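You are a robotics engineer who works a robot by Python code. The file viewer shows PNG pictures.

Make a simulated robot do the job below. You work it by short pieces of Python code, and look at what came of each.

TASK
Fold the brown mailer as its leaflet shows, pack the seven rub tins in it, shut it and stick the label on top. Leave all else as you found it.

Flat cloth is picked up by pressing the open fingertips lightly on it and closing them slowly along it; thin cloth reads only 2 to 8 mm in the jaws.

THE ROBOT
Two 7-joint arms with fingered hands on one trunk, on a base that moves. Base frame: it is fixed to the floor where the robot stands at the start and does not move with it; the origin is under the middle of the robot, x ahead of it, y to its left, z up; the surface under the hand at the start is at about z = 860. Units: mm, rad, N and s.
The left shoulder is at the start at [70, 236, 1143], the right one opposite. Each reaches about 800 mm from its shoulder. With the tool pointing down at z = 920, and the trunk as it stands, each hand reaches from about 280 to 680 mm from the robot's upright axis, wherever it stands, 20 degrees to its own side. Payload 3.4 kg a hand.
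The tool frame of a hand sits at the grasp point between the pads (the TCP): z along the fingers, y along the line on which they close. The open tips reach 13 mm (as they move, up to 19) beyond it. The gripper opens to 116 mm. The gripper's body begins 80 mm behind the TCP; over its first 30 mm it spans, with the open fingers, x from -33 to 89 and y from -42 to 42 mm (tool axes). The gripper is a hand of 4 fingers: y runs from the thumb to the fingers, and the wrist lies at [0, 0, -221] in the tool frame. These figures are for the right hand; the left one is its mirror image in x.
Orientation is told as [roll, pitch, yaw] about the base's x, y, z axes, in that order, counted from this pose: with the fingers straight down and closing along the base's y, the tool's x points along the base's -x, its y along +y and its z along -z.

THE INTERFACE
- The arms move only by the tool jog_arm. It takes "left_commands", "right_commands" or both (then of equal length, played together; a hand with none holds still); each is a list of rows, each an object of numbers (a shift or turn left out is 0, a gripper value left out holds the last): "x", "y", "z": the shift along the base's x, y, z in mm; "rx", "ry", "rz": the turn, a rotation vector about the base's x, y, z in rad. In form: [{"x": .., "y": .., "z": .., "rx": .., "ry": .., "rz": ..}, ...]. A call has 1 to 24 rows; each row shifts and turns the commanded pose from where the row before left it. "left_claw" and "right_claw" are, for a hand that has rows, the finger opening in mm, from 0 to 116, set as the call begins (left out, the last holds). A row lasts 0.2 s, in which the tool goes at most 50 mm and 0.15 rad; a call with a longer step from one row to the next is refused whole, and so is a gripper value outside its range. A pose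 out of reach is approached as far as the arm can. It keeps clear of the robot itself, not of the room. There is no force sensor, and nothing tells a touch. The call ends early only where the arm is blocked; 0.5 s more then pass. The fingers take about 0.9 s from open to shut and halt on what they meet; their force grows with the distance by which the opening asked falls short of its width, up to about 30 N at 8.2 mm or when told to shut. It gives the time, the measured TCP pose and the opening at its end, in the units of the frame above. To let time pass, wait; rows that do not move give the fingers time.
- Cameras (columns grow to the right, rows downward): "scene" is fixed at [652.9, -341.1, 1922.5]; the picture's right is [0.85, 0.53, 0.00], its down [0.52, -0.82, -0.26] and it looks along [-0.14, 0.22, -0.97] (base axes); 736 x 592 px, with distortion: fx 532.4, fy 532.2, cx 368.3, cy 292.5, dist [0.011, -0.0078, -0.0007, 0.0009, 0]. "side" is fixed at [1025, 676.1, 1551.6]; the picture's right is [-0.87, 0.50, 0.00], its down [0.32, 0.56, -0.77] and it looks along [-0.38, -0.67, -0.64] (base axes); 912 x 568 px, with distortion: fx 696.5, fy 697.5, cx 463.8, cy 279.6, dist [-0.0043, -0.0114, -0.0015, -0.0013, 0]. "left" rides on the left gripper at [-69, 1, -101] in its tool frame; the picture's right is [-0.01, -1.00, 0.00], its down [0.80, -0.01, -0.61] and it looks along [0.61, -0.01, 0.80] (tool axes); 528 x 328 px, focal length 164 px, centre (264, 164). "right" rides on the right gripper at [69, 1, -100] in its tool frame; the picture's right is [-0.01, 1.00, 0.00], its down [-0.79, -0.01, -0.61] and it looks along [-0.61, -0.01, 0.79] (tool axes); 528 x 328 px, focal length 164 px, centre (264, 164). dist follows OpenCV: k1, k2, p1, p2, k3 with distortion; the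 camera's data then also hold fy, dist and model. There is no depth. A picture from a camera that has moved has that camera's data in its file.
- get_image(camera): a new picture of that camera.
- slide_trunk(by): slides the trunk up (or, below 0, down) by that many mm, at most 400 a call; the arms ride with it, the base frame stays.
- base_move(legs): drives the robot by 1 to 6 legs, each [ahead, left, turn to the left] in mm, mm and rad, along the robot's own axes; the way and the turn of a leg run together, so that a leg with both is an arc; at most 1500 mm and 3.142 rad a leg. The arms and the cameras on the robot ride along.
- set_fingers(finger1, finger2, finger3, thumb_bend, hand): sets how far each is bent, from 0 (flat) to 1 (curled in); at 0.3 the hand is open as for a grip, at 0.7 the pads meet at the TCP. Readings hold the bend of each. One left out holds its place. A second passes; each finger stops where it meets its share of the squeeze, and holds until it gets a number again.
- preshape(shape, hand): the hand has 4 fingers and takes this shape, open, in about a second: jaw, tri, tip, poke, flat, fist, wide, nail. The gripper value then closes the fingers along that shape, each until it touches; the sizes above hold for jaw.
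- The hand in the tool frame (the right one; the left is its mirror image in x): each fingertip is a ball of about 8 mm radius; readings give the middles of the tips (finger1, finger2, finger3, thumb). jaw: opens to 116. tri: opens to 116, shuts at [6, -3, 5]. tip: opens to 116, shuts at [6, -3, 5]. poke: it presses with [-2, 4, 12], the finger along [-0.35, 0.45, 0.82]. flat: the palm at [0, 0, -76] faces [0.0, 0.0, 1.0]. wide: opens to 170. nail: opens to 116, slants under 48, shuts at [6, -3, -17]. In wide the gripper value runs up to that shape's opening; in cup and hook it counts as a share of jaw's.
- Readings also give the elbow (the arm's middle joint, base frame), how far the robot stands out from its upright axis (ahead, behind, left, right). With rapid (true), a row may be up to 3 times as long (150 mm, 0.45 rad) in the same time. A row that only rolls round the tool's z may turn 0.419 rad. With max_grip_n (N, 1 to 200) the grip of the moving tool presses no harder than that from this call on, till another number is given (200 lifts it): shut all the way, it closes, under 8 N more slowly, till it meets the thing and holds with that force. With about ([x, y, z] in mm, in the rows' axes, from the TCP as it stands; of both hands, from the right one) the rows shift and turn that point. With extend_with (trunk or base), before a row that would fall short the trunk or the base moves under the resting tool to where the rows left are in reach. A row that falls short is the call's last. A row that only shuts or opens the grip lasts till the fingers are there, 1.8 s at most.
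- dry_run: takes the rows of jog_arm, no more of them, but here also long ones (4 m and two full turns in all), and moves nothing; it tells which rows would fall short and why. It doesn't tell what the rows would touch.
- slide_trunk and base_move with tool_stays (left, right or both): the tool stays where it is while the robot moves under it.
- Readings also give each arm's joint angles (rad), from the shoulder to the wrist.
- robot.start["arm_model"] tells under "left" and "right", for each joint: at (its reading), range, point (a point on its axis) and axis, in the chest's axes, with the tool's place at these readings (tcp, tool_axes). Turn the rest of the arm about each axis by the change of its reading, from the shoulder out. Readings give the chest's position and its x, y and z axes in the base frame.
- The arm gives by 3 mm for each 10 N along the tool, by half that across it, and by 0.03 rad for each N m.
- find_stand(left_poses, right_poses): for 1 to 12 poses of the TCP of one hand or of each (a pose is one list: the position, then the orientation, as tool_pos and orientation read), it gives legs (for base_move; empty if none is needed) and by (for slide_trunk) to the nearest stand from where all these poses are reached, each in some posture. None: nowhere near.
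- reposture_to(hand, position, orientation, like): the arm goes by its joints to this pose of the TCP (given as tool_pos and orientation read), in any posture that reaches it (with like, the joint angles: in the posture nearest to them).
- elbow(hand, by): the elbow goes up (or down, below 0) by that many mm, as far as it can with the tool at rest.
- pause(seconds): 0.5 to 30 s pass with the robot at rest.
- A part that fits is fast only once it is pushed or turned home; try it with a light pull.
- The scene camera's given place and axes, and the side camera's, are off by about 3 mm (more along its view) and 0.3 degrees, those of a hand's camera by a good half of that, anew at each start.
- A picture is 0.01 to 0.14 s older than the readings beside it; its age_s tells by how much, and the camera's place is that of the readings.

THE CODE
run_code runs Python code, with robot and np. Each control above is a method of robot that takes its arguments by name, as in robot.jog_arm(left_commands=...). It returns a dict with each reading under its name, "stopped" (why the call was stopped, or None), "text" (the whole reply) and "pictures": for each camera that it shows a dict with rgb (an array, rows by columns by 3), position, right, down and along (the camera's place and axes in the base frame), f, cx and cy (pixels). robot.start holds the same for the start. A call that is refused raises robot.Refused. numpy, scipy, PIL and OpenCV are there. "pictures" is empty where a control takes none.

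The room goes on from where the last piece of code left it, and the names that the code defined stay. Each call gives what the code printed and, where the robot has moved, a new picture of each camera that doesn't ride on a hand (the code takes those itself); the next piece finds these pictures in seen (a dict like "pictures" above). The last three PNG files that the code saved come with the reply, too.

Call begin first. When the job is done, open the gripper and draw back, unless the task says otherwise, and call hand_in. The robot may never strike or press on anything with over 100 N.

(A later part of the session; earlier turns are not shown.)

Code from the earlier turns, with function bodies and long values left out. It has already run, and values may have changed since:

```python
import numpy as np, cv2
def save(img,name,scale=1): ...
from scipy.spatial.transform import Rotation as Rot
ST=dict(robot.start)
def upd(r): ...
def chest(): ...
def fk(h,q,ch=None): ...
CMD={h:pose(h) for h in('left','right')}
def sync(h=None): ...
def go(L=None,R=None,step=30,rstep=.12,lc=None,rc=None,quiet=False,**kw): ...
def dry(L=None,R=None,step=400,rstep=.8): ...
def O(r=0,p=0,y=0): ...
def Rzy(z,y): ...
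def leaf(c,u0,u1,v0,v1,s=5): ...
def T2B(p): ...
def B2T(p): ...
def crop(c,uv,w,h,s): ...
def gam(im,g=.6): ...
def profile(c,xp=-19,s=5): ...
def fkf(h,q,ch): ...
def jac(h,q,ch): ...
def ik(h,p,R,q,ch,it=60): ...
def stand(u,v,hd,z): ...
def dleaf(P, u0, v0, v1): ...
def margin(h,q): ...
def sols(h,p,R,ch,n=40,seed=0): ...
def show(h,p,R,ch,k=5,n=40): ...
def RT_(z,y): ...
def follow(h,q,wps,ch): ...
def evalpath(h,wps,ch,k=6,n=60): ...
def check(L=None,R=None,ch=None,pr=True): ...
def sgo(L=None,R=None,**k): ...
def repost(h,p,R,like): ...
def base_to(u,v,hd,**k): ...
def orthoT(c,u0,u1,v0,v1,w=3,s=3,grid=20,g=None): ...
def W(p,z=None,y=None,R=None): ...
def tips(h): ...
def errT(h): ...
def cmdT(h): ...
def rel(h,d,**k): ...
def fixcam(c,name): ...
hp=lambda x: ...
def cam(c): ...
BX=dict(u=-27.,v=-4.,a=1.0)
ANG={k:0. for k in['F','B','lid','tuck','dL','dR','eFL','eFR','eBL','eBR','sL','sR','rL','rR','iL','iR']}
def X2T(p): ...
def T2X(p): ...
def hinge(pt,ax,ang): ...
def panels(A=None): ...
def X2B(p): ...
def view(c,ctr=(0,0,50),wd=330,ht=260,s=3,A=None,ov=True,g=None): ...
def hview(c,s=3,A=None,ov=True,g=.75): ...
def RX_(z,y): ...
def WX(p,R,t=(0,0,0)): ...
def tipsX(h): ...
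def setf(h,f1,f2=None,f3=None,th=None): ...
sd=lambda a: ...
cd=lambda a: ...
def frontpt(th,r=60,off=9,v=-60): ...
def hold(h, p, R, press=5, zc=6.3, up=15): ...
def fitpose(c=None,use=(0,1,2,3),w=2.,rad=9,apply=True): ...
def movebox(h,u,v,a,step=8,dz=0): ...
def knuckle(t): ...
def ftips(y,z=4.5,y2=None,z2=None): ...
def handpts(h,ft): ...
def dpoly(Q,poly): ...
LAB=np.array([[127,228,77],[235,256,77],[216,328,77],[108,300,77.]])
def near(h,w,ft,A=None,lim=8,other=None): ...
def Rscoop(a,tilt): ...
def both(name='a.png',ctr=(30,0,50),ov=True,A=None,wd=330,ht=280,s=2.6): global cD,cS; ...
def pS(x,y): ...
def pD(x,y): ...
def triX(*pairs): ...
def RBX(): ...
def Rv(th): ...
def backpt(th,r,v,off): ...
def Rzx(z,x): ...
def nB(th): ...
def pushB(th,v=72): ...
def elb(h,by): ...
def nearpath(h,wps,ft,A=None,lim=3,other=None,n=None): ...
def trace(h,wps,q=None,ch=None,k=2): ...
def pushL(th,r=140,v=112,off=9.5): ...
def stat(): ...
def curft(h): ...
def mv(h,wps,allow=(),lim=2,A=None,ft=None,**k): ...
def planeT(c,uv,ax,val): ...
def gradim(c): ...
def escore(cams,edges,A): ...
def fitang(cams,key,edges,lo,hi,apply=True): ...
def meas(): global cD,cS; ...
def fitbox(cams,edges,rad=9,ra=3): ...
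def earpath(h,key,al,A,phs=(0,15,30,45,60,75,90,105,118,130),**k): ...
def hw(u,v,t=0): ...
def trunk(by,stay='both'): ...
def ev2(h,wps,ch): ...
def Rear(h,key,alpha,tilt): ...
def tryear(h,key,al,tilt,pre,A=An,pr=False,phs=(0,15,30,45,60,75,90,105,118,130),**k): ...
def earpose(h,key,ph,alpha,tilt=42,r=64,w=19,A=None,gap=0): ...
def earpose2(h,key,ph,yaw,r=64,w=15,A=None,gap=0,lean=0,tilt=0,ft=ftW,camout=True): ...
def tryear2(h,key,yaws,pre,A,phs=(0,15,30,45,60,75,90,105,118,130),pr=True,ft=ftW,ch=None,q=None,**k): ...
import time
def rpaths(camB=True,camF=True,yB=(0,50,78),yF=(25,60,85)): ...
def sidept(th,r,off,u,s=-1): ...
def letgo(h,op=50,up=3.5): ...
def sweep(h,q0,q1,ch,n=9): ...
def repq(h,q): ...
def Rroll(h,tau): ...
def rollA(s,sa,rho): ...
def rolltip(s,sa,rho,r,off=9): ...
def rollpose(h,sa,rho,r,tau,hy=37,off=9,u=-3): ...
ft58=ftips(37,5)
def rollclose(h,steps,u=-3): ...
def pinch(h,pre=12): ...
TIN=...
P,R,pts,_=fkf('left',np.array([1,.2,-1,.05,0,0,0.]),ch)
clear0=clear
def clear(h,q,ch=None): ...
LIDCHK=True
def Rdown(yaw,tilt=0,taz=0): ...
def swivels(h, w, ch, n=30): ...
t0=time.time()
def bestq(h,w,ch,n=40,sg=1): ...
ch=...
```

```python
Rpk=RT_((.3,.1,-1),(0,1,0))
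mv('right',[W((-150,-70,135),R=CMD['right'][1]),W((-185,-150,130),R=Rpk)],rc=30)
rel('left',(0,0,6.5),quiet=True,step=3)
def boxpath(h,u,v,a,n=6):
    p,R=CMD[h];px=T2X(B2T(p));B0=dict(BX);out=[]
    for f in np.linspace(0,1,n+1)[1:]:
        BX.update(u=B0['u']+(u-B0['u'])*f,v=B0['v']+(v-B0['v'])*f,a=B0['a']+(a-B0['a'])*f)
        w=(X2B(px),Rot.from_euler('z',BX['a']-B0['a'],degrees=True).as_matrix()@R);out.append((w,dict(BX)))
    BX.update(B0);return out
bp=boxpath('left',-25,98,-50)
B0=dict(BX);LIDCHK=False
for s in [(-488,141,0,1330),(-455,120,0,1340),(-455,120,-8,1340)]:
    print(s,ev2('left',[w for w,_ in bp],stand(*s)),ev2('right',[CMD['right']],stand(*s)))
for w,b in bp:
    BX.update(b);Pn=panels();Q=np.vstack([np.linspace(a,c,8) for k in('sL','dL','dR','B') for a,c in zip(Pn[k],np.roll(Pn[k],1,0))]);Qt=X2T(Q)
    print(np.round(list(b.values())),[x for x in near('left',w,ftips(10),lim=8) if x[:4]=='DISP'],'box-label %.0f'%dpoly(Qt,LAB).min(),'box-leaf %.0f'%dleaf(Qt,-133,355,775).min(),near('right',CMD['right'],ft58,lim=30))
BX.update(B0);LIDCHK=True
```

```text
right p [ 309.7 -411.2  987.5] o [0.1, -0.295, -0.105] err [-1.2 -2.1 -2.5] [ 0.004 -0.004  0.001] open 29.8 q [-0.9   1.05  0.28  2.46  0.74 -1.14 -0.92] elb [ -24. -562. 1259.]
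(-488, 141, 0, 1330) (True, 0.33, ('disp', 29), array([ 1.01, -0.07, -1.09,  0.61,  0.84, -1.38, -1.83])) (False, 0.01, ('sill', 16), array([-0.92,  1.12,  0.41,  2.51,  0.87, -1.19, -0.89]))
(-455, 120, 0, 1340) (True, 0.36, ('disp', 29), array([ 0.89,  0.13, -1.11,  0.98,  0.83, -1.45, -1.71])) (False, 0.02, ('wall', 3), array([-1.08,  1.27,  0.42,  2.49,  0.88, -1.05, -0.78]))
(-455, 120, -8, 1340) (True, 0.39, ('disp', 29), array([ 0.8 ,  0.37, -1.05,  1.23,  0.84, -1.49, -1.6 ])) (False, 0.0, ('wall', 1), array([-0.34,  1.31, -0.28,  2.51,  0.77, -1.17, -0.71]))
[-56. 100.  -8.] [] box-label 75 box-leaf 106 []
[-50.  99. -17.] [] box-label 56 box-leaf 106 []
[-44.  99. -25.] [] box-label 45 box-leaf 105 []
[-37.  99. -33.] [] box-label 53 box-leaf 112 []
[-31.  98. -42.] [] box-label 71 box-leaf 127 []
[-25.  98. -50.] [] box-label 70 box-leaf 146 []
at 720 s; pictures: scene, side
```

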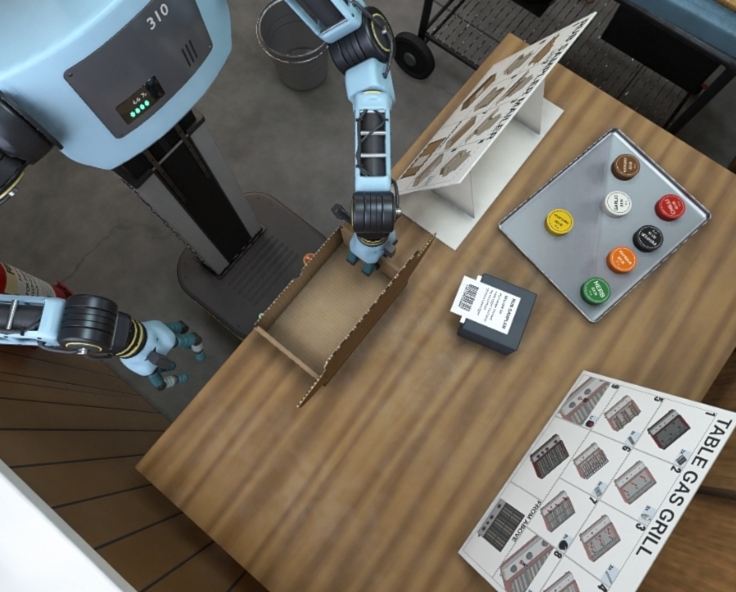

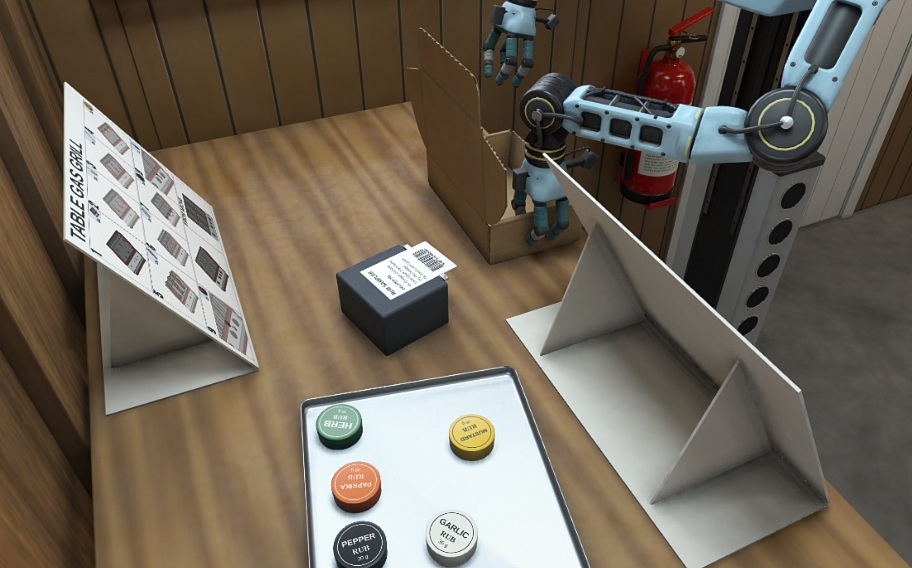

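```python
print(clear('right',np.array(ST['right_joint angles'])))
mv('right',[W((-190,-110,110),R=Rpk),W((-235,-100,10),R=Rpk)])
elb('right',-60)
cL_=CMD['left']
trunk(-30,stay='both')
CMD['left']=cL_
bp=boxpath('left',-25,98,-50)
LIDCHK=False
sgo(L=[w for w,_ in bp],step=8,rstep=.04)
BX.update(bp[-1][1]);LIDCHK=True
print(clear('left',np.array(ST['left_joint angles'])))
both('a.png',(0,0,50),wd=300,ht=260,s=2.8)
```

```text
('sill', 36)
right p [ 265.1 -355.2  867. ] o [0.095, -0.294, -0.106] err [-1.3 -1.  -3. ] [-0.001 -0.002 -0.001] open 29.8 q [-0.69  0.89 -0.34  2.23  0.24 -0.96 -0.77] elb [ -29. -523. 1207.]
right elbowT [-596. -105.  285.] [-0.8   0.04  0.08  2.23  0.21 -1.15 -1.66] ('tab', 76)
[41.4, -86.3, 1331.2]
left p [468.7 -47.2 899.1] o [0.002, -0.002, 3.036] err [0. 0. 0.] [0. 0. 0.] open 5.0 q [ 0.55  0.38 -0.97  1.63  0.66 -1.66 -0.66] elb [ 291.  204. 1118.]
right p [ 267.  -354.7  866.7] o [0.094, -0.291, -0.107] err [0. 0. 0.] [0. 0. 0.] open 29.8 q [-0.82  0.03  0.09  2.34  0.2  -1.23 -1.66] elb [ -99. -318. 1123.]
left p [ 600.  -106.4  899.5] o [0.006, -0.008, 2.163] err [ 1.  -1.5 -0.5] [ 0.003  0.009 -0.001] open 5.0 q [ 1.   -0.07 -1.08  0.61  0.83 -1.38 -1.83] elb [ 366.   71. 1197.]
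('disp', 29)
at 730 s; pictures: scene, side, a.png
```

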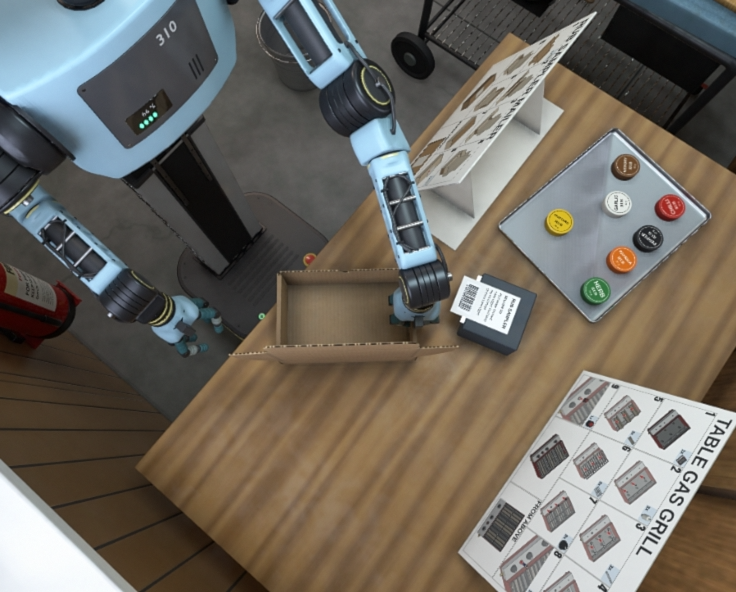

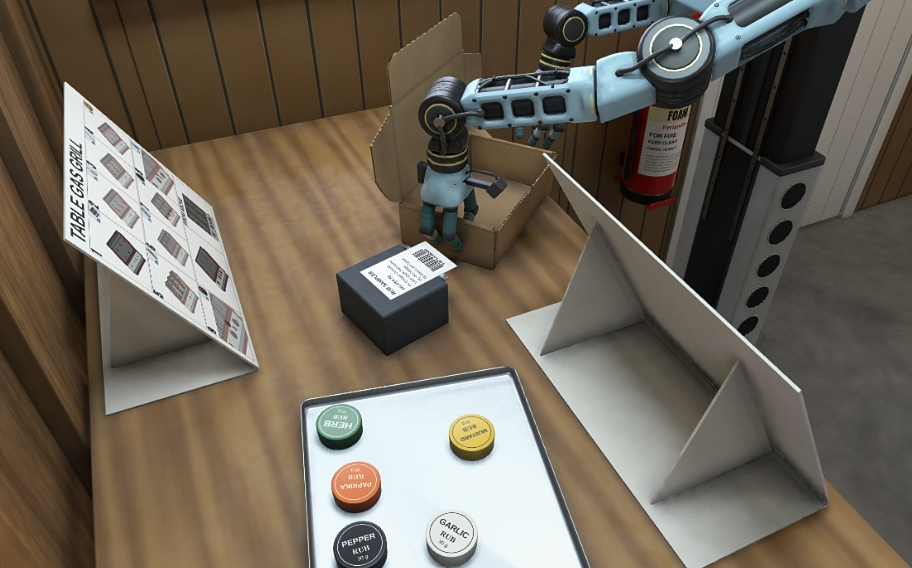

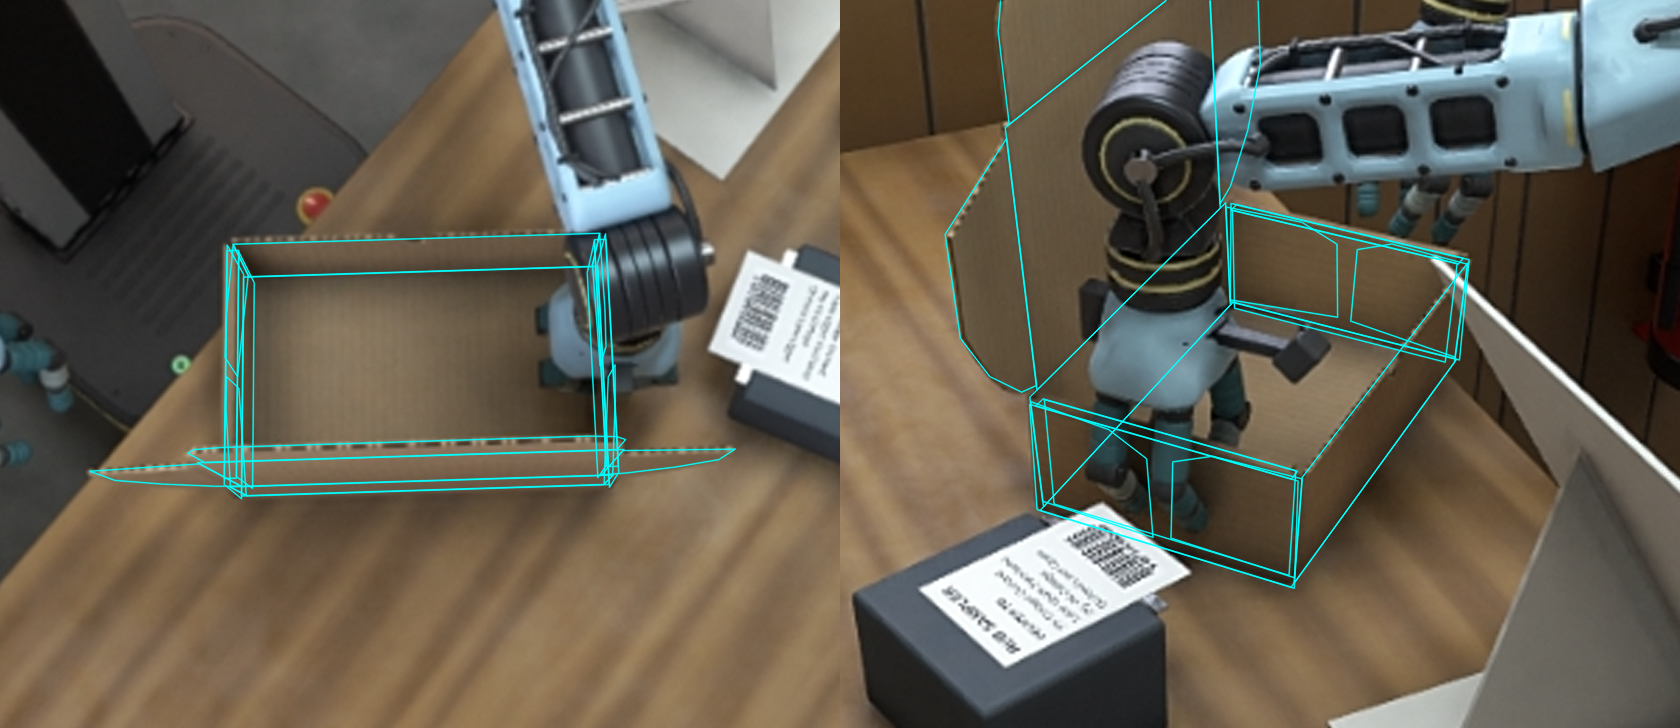

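```python
letgo('left',26,up=0)
mv('left',[(CMD['left'][0]+[0,0,90],None)],step=20,allow=('sL','iL','rL','eBL','eFL'))
mv('left',[W((-60,210,150),R=Rdown(-110))],lc=0)
cS=cam('scene');cD=cam('side')
WALLS=[('B',3),('sL',0),('sL',2),('sL',3),('F',3),('F',1),('sL',1),('sR',1),('iR',1),('iL',3),('iR',3)]
fitbox([cS,cD],WALLS,rad=4.5,ra=1.6)
both('a.png',(0,0,50),wd=300,ht=260,s=2.8)
Rbx=lambda s:RX_((0,0,-1),(s,0,0))
for s in [(-402,600,-90,1330),(-402,600,-90,1360)]:
  ch=stand(*s);print(s)
  for sg in(1,-1):
    path=[WX((19,-85,22),Rbx(sg)),WX((0,-60,125),Rbx(sg)),W((20,270,170),R=Rbx(sg)),W((130,340,170),R=Rbx(sg)),W((192,533,110),R=Rbx(sg)),W((192,533,22),R=Rbx(sg))]
    evalpath('left',path,ch,k=3,n=30)
```

```text
left p [ 599.4 -106.2  987.9] o [0.002, -0.005, 2.165] err [ 0.4 -1.3 -2.1] [0.003 0.004 0.001] open 26.1 q [ 1.06  0.05 -1.02  0.94  0.86 -1.64 -1.72] elb [ 380.  103. 1206.]
left p [ 473.8  -64.4 1007.2] o [-0.001, 0.002, 2.689] err [ 0.9 -0.2 -2.8] [ 0.    -0.002  0.001] open 0.4 q [ 0.83  0.41 -1.04  1.79  0.93 -1.84 -0.82] elb [ 342.  208. 1166.]
box {'u': -26.1, 'v': 95.7, 'a': -50.6}
(-402, 600, -90, 1330)
   left m0.29 ('leaf', 17) [ 0.9   0.45 -0.86  0.72  0.91 -1.35  0.82] [-65. 320. 326.] -> [ 0.71  1.98 -2.03  1.71  2.11 -0.33 -0.07]
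   left m0.07 ('lid', 23) [ 1.4  -0.13  2.31  0.73 -2.09 -0.96  0.2 ] [-179.  265.  406.] -> [ 2.06  1.06  2.21  1.71 -1.8  -0.49 -1.87]
   left m0.03 ('lid', 23) [ 1.25  0.52 -1.83  0.72  1.7  -1.08  0.9 ] [-52. 297. 383.] -> [ 1.71  2.43 -2.31  1.71  1.33 -0.96  0.09]
   left m0.01 ('lid', 23) [ 1.36 -0.16  2.18  0.73  1.2   1.    0.17] [-185.  268.  398.] -> [ 1.78  0.94  2.3   1.71  1.55  0.67 -1.9 ]
   left m0.01 ('lid', 23) [ 1.24 -0.22  1.81  0.72  1.56  1.12  0.15] [-196.  277.  375.] -> [ 1.77  0.93  2.3   1.71  1.56  0.67 -1.9 ]
   left m0.00 ('lid', 23) [ 1.37  0.47 -2.2   0.72 -1.11  0.97  0.86] [-61. 286. 403.] -> [ 1.77  2.46 -2.3   1.71 -1.85  1.01  0.08]
(-402, 600, -90, 1360)
   left m0.35 ('lid', 23) [ 0.9   0.34 -0.75  0.52  0.79 -1.27  0.72] [-92. 312. 352.] -> [ 0.66  1.86 -2.06  1.63  2.31 -0.25 -0.2 ]
   left m0.12 ('lid', 23) [ 1.16  0.41 -1.79  0.51  1.72 -1.06  0.79] [-80. 295. 389.] -> [ 1.67  2.29 -2.44  1.63  1.42 -0.79  0.12]
   left m0.01 ('lid', 23) [ 1.3  -0.03  2.4   0.51 -2.22 -0.95  0.31] [-154.  274.  406.] -> [ 2.27  1.25  2.19  1.63 -2.1  -0.3  -1.71]
   left m0.40 ('lid', 23) [ 0.92  0.35 -0.84  0.51 -2.26  1.25  0.73] [-90. 311. 355.] -> [ 0.7   1.86 -2.09  1.63 -0.87  0.26 -0.17]
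   left m0.04 ('lid', 23) [ 1.26 -0.07  2.19  0.51  1.14  0.99  0.28] [-160.  276.  400.] -> [ 1.56  0.93  2.45  1.63  1.64  0.7  -1.9 ]
   left m0.01 ('lid', 23) [ 1.25  0.38 -2.16  0.51 -1.07  0.98  0.76] [-86. 288. 402.] -> [ 1.9   2.48 -2.38  1.63 -1.92  1.01  0.04]
at 734 s; pictures: scene, side, a.png
```

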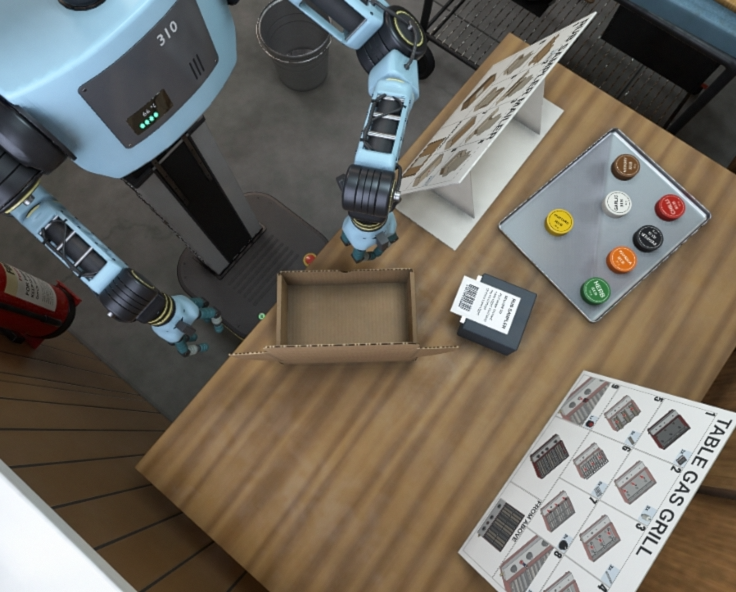

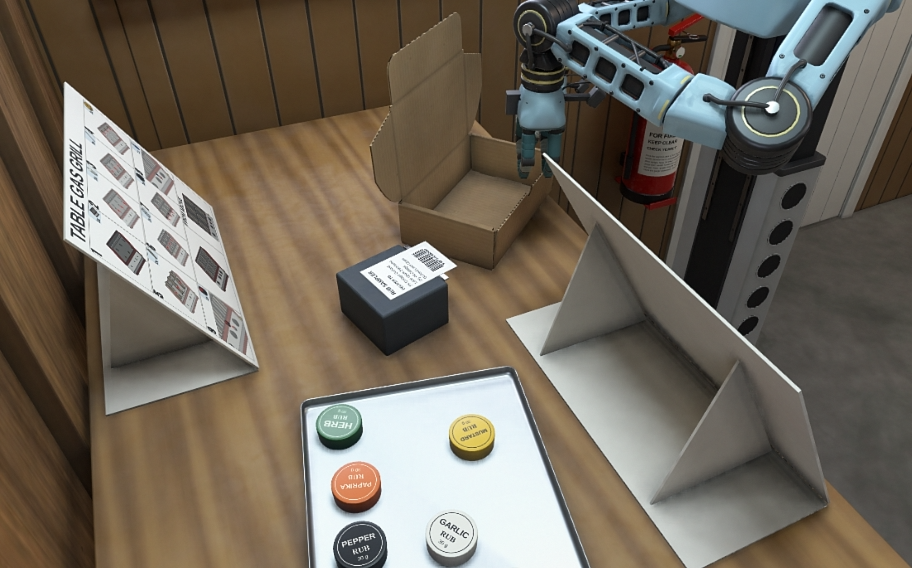

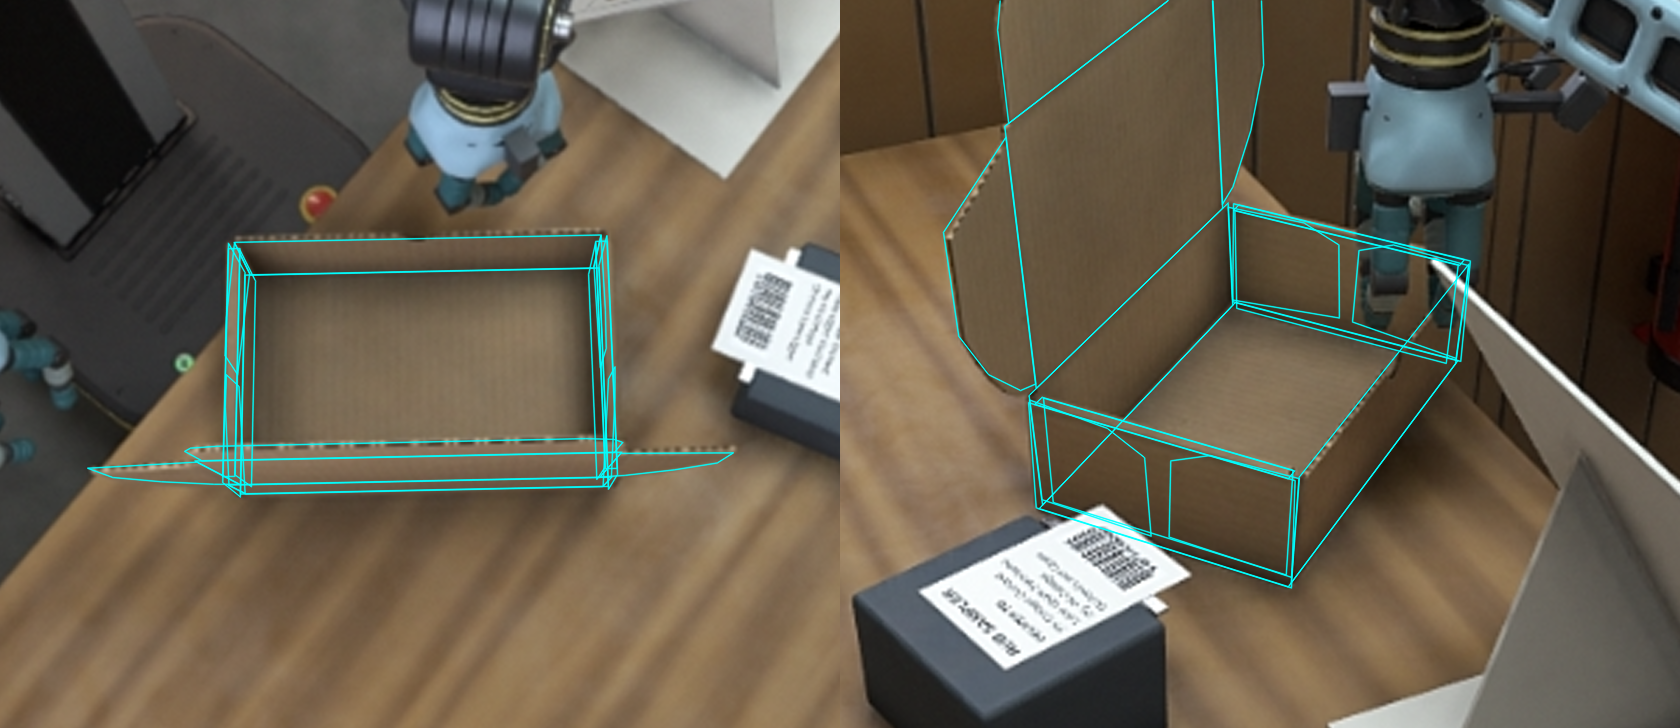

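```python
ANG['F']=86.5
def simpath(h,q,wps,ch,pr=False):
    o=follow(h,q,wps,ch)
    if pr:
        for x in o[::3]:print('    ',np.round(x[0],2),x[1],clear(h,x[0],ch),np.round(B2T(fkf(h,x[0],ch)[2][3])))
    return all(x[1] for x in o),round(min(margin(h,x[0]) for x in o),2),min((clear(h,x[0],ch) for x in o),key=lambda t:t[1]),o[-1][0]
YAW=dict(mustard=-50,garlic=-50,brown=-10,herb=-101,paprika=-20,pepper=-80,chilli=-20)
for s in [(-402,590,-90,1340),(-402,690,-90,1330)]:
  ch=stand(*s);print(s)
  q,_=ik('left',*WX((0,30,125),Rbx(1)),[1.0,.9,-1.3,1.5,1.2,-1.4,.9],ch);print(np.round(q,2),_)
  for n,p in TIN.items():
    Rp_=Rdown(YAW[n])
    path=[W((20,270,175),R=Rbx(1)),W((135,340,175),R=Rbx(1)),W((*p,100),R=Rp_),W((*p,22),R=Rp_)]
    r=simpath('left',q,path,ch);print('  ',n,r[:3],np.round(r[3],2))
```

```text
(-402, 590, -90, 1340)
[ 0.97  1.14 -1.2   1.52  1.34 -1.38  1.04] True
   mustard (True, 0.27, ('leaf', 25)) [ 1.07  2.06 -2.26  1.68  1.85 -0.44  0.06]
   garlic (True, 0.09, ('leaf', 25)) [ 1.52  2.26 -2.48  1.23  2.04 -0.72 -0.56]
   brown (True, 0.01, ('leaf', 25)) [ 1.55  2.46 -2.49  1.21  2.04 -0.73 -0.08]
   herb (True, 0.01, ('leaf', 25)) [ 1.1   1.52 -2.47  0.81  2.85 -0.76 -1.51]
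   paprika (False, 0.0, ('leaf', 25)) [ 1.11  1.69 -2.53  0.95  2.86 -0.66 -0.23]
   pepper (True, 0.08, ('leaf', 25)) [ 2.44  2.11 -2.49  0.33  1.55 -1.15 -1.4 ]
   chilli (False, 0.0, ('leaf', 25)) [ 2.18  2.24 -2.33  0.43  1.63 -1.07 -0.46]
(-402, 690, -90, 1330)
[ 1.16  0.74 -1.21  0.88  1.29 -1.45  0.79] True
   mustard (True, 0.45, ('leaf', 25)) [ 0.84  1.88 -1.91  1.66  1.81 -0.54  0.31]
   garlic (True, 0.23, ('leaf', 25)) [ 1.25  2.02 -2.34  1.36  2.13 -0.62 -0.31]
   brown (True, 0.15, ('leaf', 25)) [ 1.33  2.26 -2.42  1.44  2.04 -0.6   0.26]
   herb (True, 0.49, ('leaf', 25)) [ 0.69  1.35 -1.67  0.56  2.38 -0.96 -1.24]
   paprika (True, 0.12, ('leaf', 25)) [ 0.87  1.53 -2.15  0.77  2.74 -0.81 -0.04]
   pepper (False, 0.0, ('leaf', 25)) [ 1.16  1.64 -2.57  0.84  2.86 -0.73 -1.25]
   chilli (True, 0.01, ('leaf', 25)) [ 2.26  2.09 -2.56  0.48  1.74 -1.12 -0.26]
at 734 s; pictures: none, as the robot has not moved
```

```python
ch=chest();q0=np.array(ST['left_joint angles'])
qa=np.array([1.25,1.05,-1.85,2.2,.7,-.55,-1.1]);qb=np.array([1.25,1.05,-1.85,2.2,-2.2,.6,1.5])
sweep('left',q0,qa,ch,5);print();sweep('left',qa,qb,ch,7)
```

```text
[-62. 213. 147.] [ 0. -0. -1.] wrist [-62. 214. 369.] ('leaf', 103)
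    [-33. 213. 137.] [ 0.2 -0.1 -1. ] wrist [-84. 232. 352.] ('leaf', 92)
    [-25. 215. 130.] [ 0.4 -0.2 -0.9] wrist [-106.  263.  331.] ('leaf', 79)
    [-39. 219. 128.] [ 0.4 -0.4 -0.8] wrist [-130.  302.  312.] ('leaf', 67)
    [-73. 222. 134.] [ 0.4 -0.6 -0.7] wrist [-159.  344.  298.] ('leaf', 66)

    [-73. 222. 134.] [ 0.4 -0.6 -0.7] wrist [-159.  344.  298.] ('leaf', 66)
    [-47. 192. 182.] [ 0.5 -0.7 -0.5] wrist [-159.  344.  298.] ('leaf', 72)
    [-62. 161. 218.] [ 0.4 -0.8 -0.4] wrist [-159.  344.  298.] ('leaf', 94)
    [-100.  144.  223.] [ 0.3 -0.9 -0.3] wrist [-159.  344.  298.] ('leaf', 111)
    [-132.  149.  196.] [ 0.1 -0.9 -0.5] wrist [-159.  344.  298.] ('leaf', 109)
    [-136.  179.  152.] [ 0.1 -0.7 -0.7] wrist [-159.  344.  298.] ('leaf', 88)
    [-101.  224.  121.] [ 0.3 -0.5 -0.8] wrist [-159.  344.  298.] ('leaf', 61)
at 734 s; pictures: none, as the robot has not moved
```

```python
repq('left',qa);repq('left',qb)
Rc=RT_((.15,-.1,-1),(-.8,.6,0))
mv('left',[W((-205,250,120),R=Rc)])
base_to(-495,600,-.1)
cL=cam('left');cR=cam('right');save(np.vstack([hview(cL,2,ov=False),hview(cR,2,ov=False)]),'b.png')
```

```text
left p [461.5 -52.1 994.1] o [-0.086, 0.738, 1.954] err [0. 0. 0.] [0. 0. 0.] open 0.4 q [ 1.18  1.06 -1.79  2.2   0.69 -0.56 -1.13] elb [ 300.  347. 1268.]
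left p [433.8 -48.4 984.6] o [-0.224, 0.617, 1.54] err [0. 0. 0.] [0. 0. 0.] open 0.4 q [ 1.25  1.07 -1.84  2.22 -2.19  0.6   1.49] elb [ 302.  349. 1270.]
left p [333.2  -8.1 981.5] o [-0.183, -0.019, 0.825] err [0.3 1.1 1.5] [ 0.003 -0.01   0.002] open 0.4 q [ 1.42  0.84 -2.02  2.48 -2.26  1.26  1.14] elb [ 350.  306. 1286.]
stand [-496.  594.] 0.0 [78.4, 362.8, 1329.3]
left p [371.6 443.9 980.6] o [-0.181, -0.019, 0.833] err [0. 0. 0.] [0. 0. 0.] open 0.4 q [ 1.42  0.84 -2.02  2.47 -2.26  1.26  1.14] elb [ 390.  755. 1288.]
right p [304.8  97.2 867.4] o [0.095, -0.293, -0.102] err [0. 0. 0.] [0. 0. 0.] open 29.8 q [-0.82  0.03  0.09  2.34  0.2  -1.23 -1.66] elb [ -58.  132. 1125.]
at 745 s; pictures: scene, side, b.png
```

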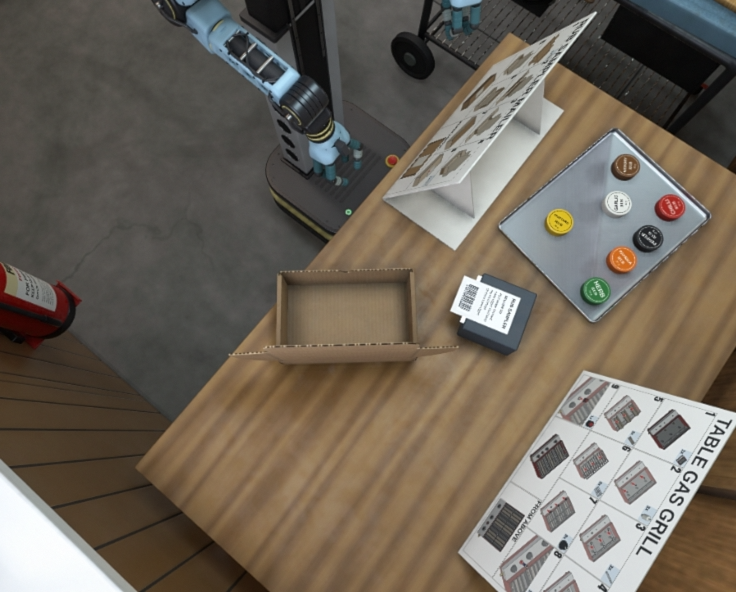

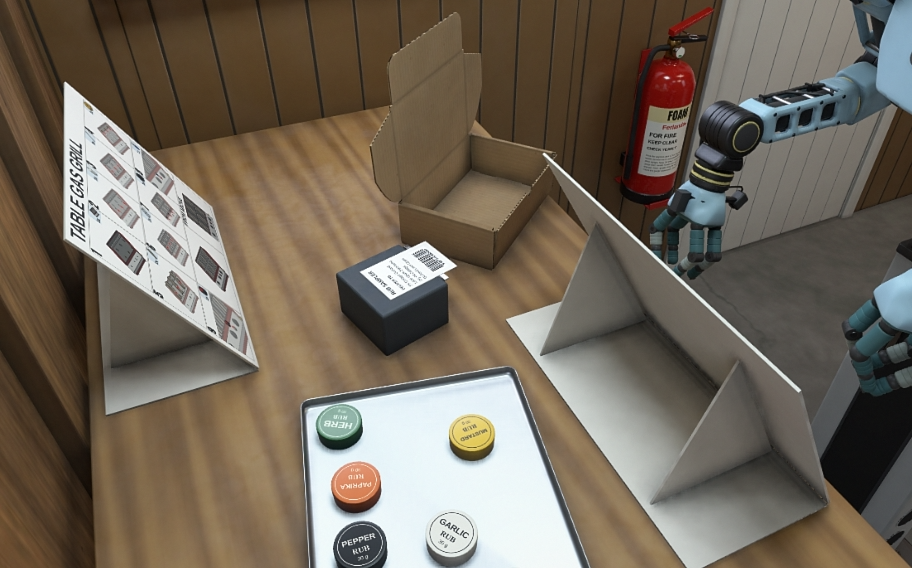

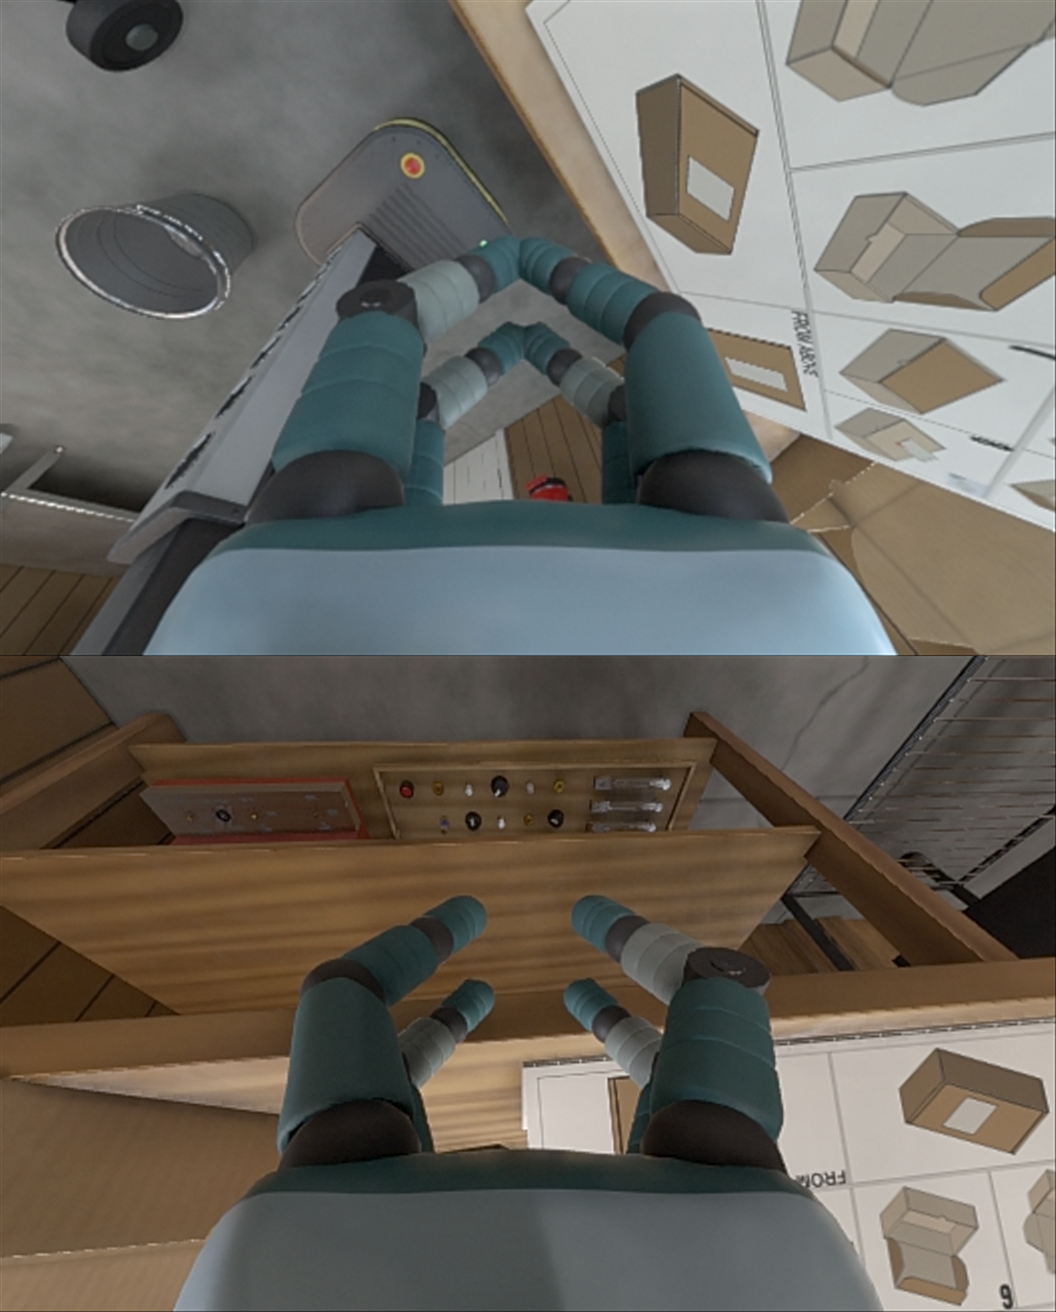

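```python
cS=cam('scene');print(ST['stands out'],np.round(B2T((*ST['robot x, y, heading'][:2],860))))
a=[orthoT(c,-1100,0,200,1250,w=w,s=.6,grid=100,g=.7) for c,w in((cS,-860),(cL,-860),(cS,-660))]
save(np.hstack(a),'a.png')
a=[orthoT(c,-1100,0,200,1250,w=w,s=.6,grid=100,g=.7) for c,w in((cL,-660),(cL,-580),(cR,-860))]
save(np.hstack(a),'b.png')
```

```text
[342.0, 263.0, 491.0, 306.0] [-496.  594.    0.]
at 745 s; pictures: a.png, b.png
```

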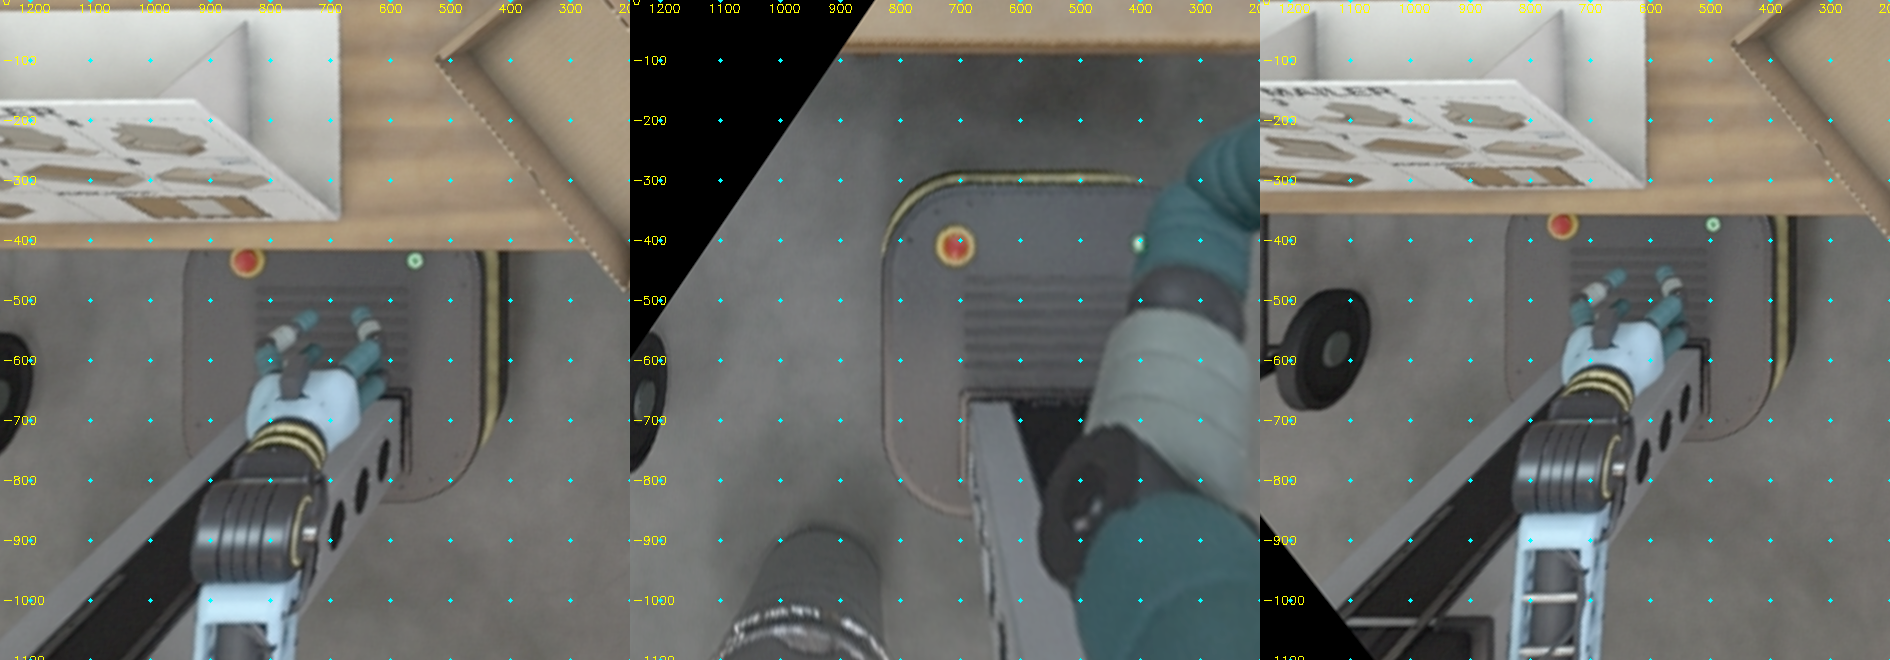

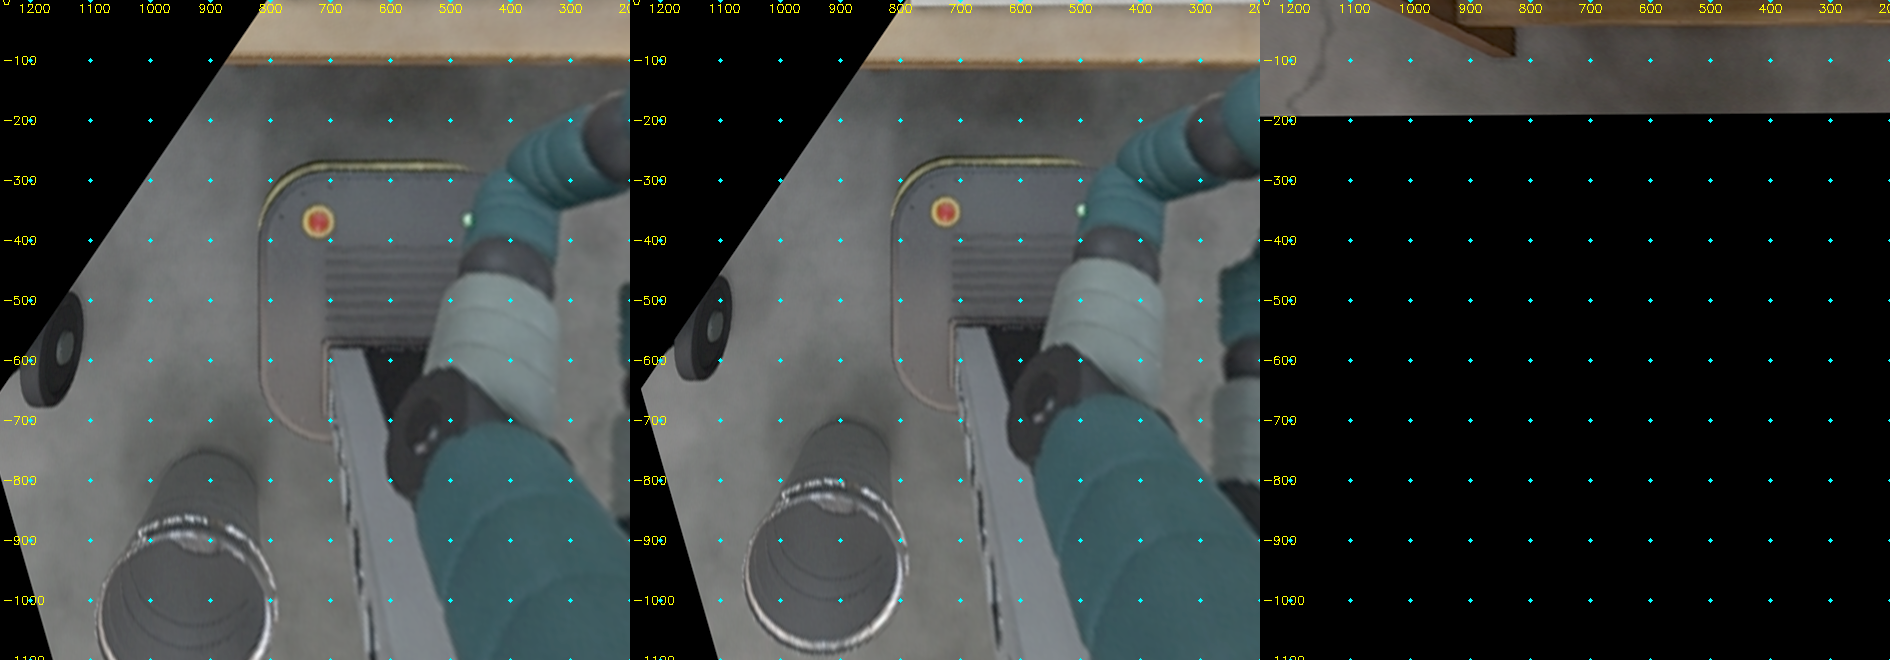

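```python
qL=np.array(ST['left_joint angles']);qR=np.array(ST['right_joint angles'])
def ridecheck(path):
    for s in path:
        ch=stand(*s);out=[]
        for h in('left','right'):
            q=np.array(ST[h+'_joint angles']);P,R,_,_=fkf(h,q,ch);pts,r,_=handpts(h,curft(h));Q=B2T(P+pts@R.T)
            out+=[clear(h,q,ch),'hand-leaf %.0f'%(dleaf(Q,-133,355,775)-r).min(),near(h,(P,R),curft(h),lim=15)[:3]]
        print(s[:3],out)
ridecheck([(-496,594,a,1330) for a in(-15,-30,-45,-60,-75,-90)]+[(-430,594,-90,1330),(-370,594,-90,1330)])
```

```text
(-496, 594, -15) [('leaf', 109), 'hand-leaf 91', [], ('tab', 143), 'hand-leaf 156', []]
(-496, 594, -30) [('leaf', 98), 'hand-leaf 90', [], ('tab', 220), 'hand-leaf 243', []]
(-496, 594, -45) [('leaf', 106), 'hand-leaf 108', [], ('tab', 305), 'hand-leaf 327', []]
(-496, 594, -60) [('leaf', 105), 'hand-leaf 142', [], ('tab', 390), 'hand-leaf 409', []]
(-496, 594, -75) [('leaf', 108), 'hand-leaf 191', [], ('tab', 469), 'hand-leaf 486', []]
(-496, 594, -90) [('leaf', 131), 'hand-leaf 249', [], ('tab', 536), 'hand-leaf 554', []]
(-430, 594, -90) [('leaf', 108), 'hand-leaf 193', [], ('tab', 470), 'hand-leaf 489', []]
(-370, 594, -90) [('leaf', 93), 'hand-leaf 141', [], ('tab', 411), 'hand-leaf 429', []]
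at 745 s; pictures: none, as the robot has not moved
```

```python
upd(robot.base_move(legs=[[0.,0.,float(np.radians(-90))]]));sync()
base_to(-372,600,-90)
ch=chest();q=np.array(ST['left_joint angles'])
r=simpath('left',q,[W((-120,260,150),R=Rbx(-1)),WX((0,30,125),Rbx(-1))],ch,pr=False);print(r);q=r[3]
for p in[(19,85),(19,-85),(-21,58),(-21,-58)]:
    r=simpath('left',q,[WX((*p,115),Rbx(-1)),WX((*p,22),Rbx(-1))],ch);print(p,r[:3],np.round(r[3],2))
for n,p in TIN.items():
    Rp_=Rdown(YAW[n]+180)
    path=[W((20,250,175),R=Rbx(-1)),W((150,330,175),R=Rbx(-1)),W((*p,100),R=Rp_),W((*p,22),R=Rp_)]
    r=simpath('left',q,path,ch,pr=(n=='pepper'));print('  ',n,r[:3],np.round(r[3],2))
```

```text
stand [-369.  600.] -90.1 [207.6, 355.8, 1329.8]
left p [286.1  62.3 979.9] o [-0.184, -0.017, -0.74] err [0. 0. 0.] [0. 0. 0.] open 0.4 q [ 1.42  0.84 -2.02  2.47 -2.26  1.26  1.14] elb [ 598.   42. 1288.]
right p [-61.5 128.7 867.9] o [0.093, -0.292, -1.674] err [0. 0. 0.] [0. 0. 0.] open 29.8 q [-0.82  0.03  0.09  2.34  0.2  -1.23 -1.66] elb [ -28.  493. 1124.]
(True, 0.04, ('lid', 53), array([ 1.46198479,  1.09397894, -1.80470365,  1.5462305 , -1.61768078,
        1.24201819,  1.15377073]))
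(19, 85) (True, 0.7, ('lid', 23)) [ 1.26  1.06 -1.87  1.32 -1.59  0.98  0.97]
(19, -85) (True, 0.74, ('lid', 23)) [ 1.23  0.49 -1.77  0.78 -1.53  1.1   0.99]
(-21, 58) (True, 0.67, ('tab', 54)) [ 1.27  1.06 -1.89  1.48 -1.69  0.99  1.17]
(-21, -58) (True, 0.74, ('tab', 54)) [ 1.26  0.7  -1.83  1.18 -1.63  1.06  1.22]
   mustard (True, 0.02, ('leaf', 42)) [ 1.59  2.42 -2.32  1.85 -1.84  0.87  0.24]
   garlic (True, 0.0, ('leaf', 42)) [ 1.54  2.44 -2.34  1.46 -1.43  0.79 -0.34]
   brown (True, 0.01, ('leaf', 42)) [ 1.31  2.42 -2.53  1.44 -0.93  0.54 -0.06]
   herb (True, 0.04, ('leaf', 42)) [ 1.8   1.89 -2.53  1.12 -1.28  0.88 -1.03]
   paprika (True, 0.18, ('leaf', 42)) [ 1.87  2.16 -2.39  1.12 -1.47  0.99  0.22]
     [ 1.48  1.18 -1.81  1.66 -1.64  1.26  1.18] True ('lid', 70) [113. 404. 450.]
     [ 1.53  1.45 -1.81  1.97 -1.69  1.32  1.23] True ('leaf', 94) [138. 471. 459.]
     [ 1.55  1.7  -1.8   2.14 -1.71  1.37  1.15] True ('leaf', 48) [145. 540. 462.]
     [ 1.54  1.88 -1.79  2.12 -1.7   1.36  0.93] True ('leaf', 47) [139. 590. 464.]
     [ 1.54  2.02 -1.78  2.03 -1.67  1.35  0.71] True ('leaf', 84) [129. 626. 465.]
     [ 1.51  2.19 -1.82  1.99 -1.67  1.29  0.4 ] True ('disp', 120) [110. 668. 469.]
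     [ 1.5   2.3  -1.87  1.88 -1.64  1.23  0.07] True ('disp', 128) [ 92. 695. 471.]
     [ 1.52  2.36 -1.92  1.72 -1.6   1.18 -0.27] True ('leaf', 145) [ 81. 709. 467.]
     [ 1.57  2.37 -1.98  1.48 -1.54  1.16 -0.62] True ('leaf', 136) [ 79. 711. 457.]
     [ 1.67  2.33 -2.05  1.16 -1.47  1.17 -1.  ] True ('leaf', 122) [ 86. 700. 438.]
     [ 1.86  2.27 -2.27  1.   -1.48  1.07 -1.06] True ('tab', 74) [ 94. 680. 405.]
   pepper (True, 0.19, ('leaf', 42)) [ 1.95  2.25 -2.35  0.92 -1.48  1.05 -1.09]
   chilli (True, 0.06, ('leaf', 42)) [ 2.03  2.33 -2.26  0.67 -1.5   1.11 -0.34]
at 751 s; pictures: scene, side
```

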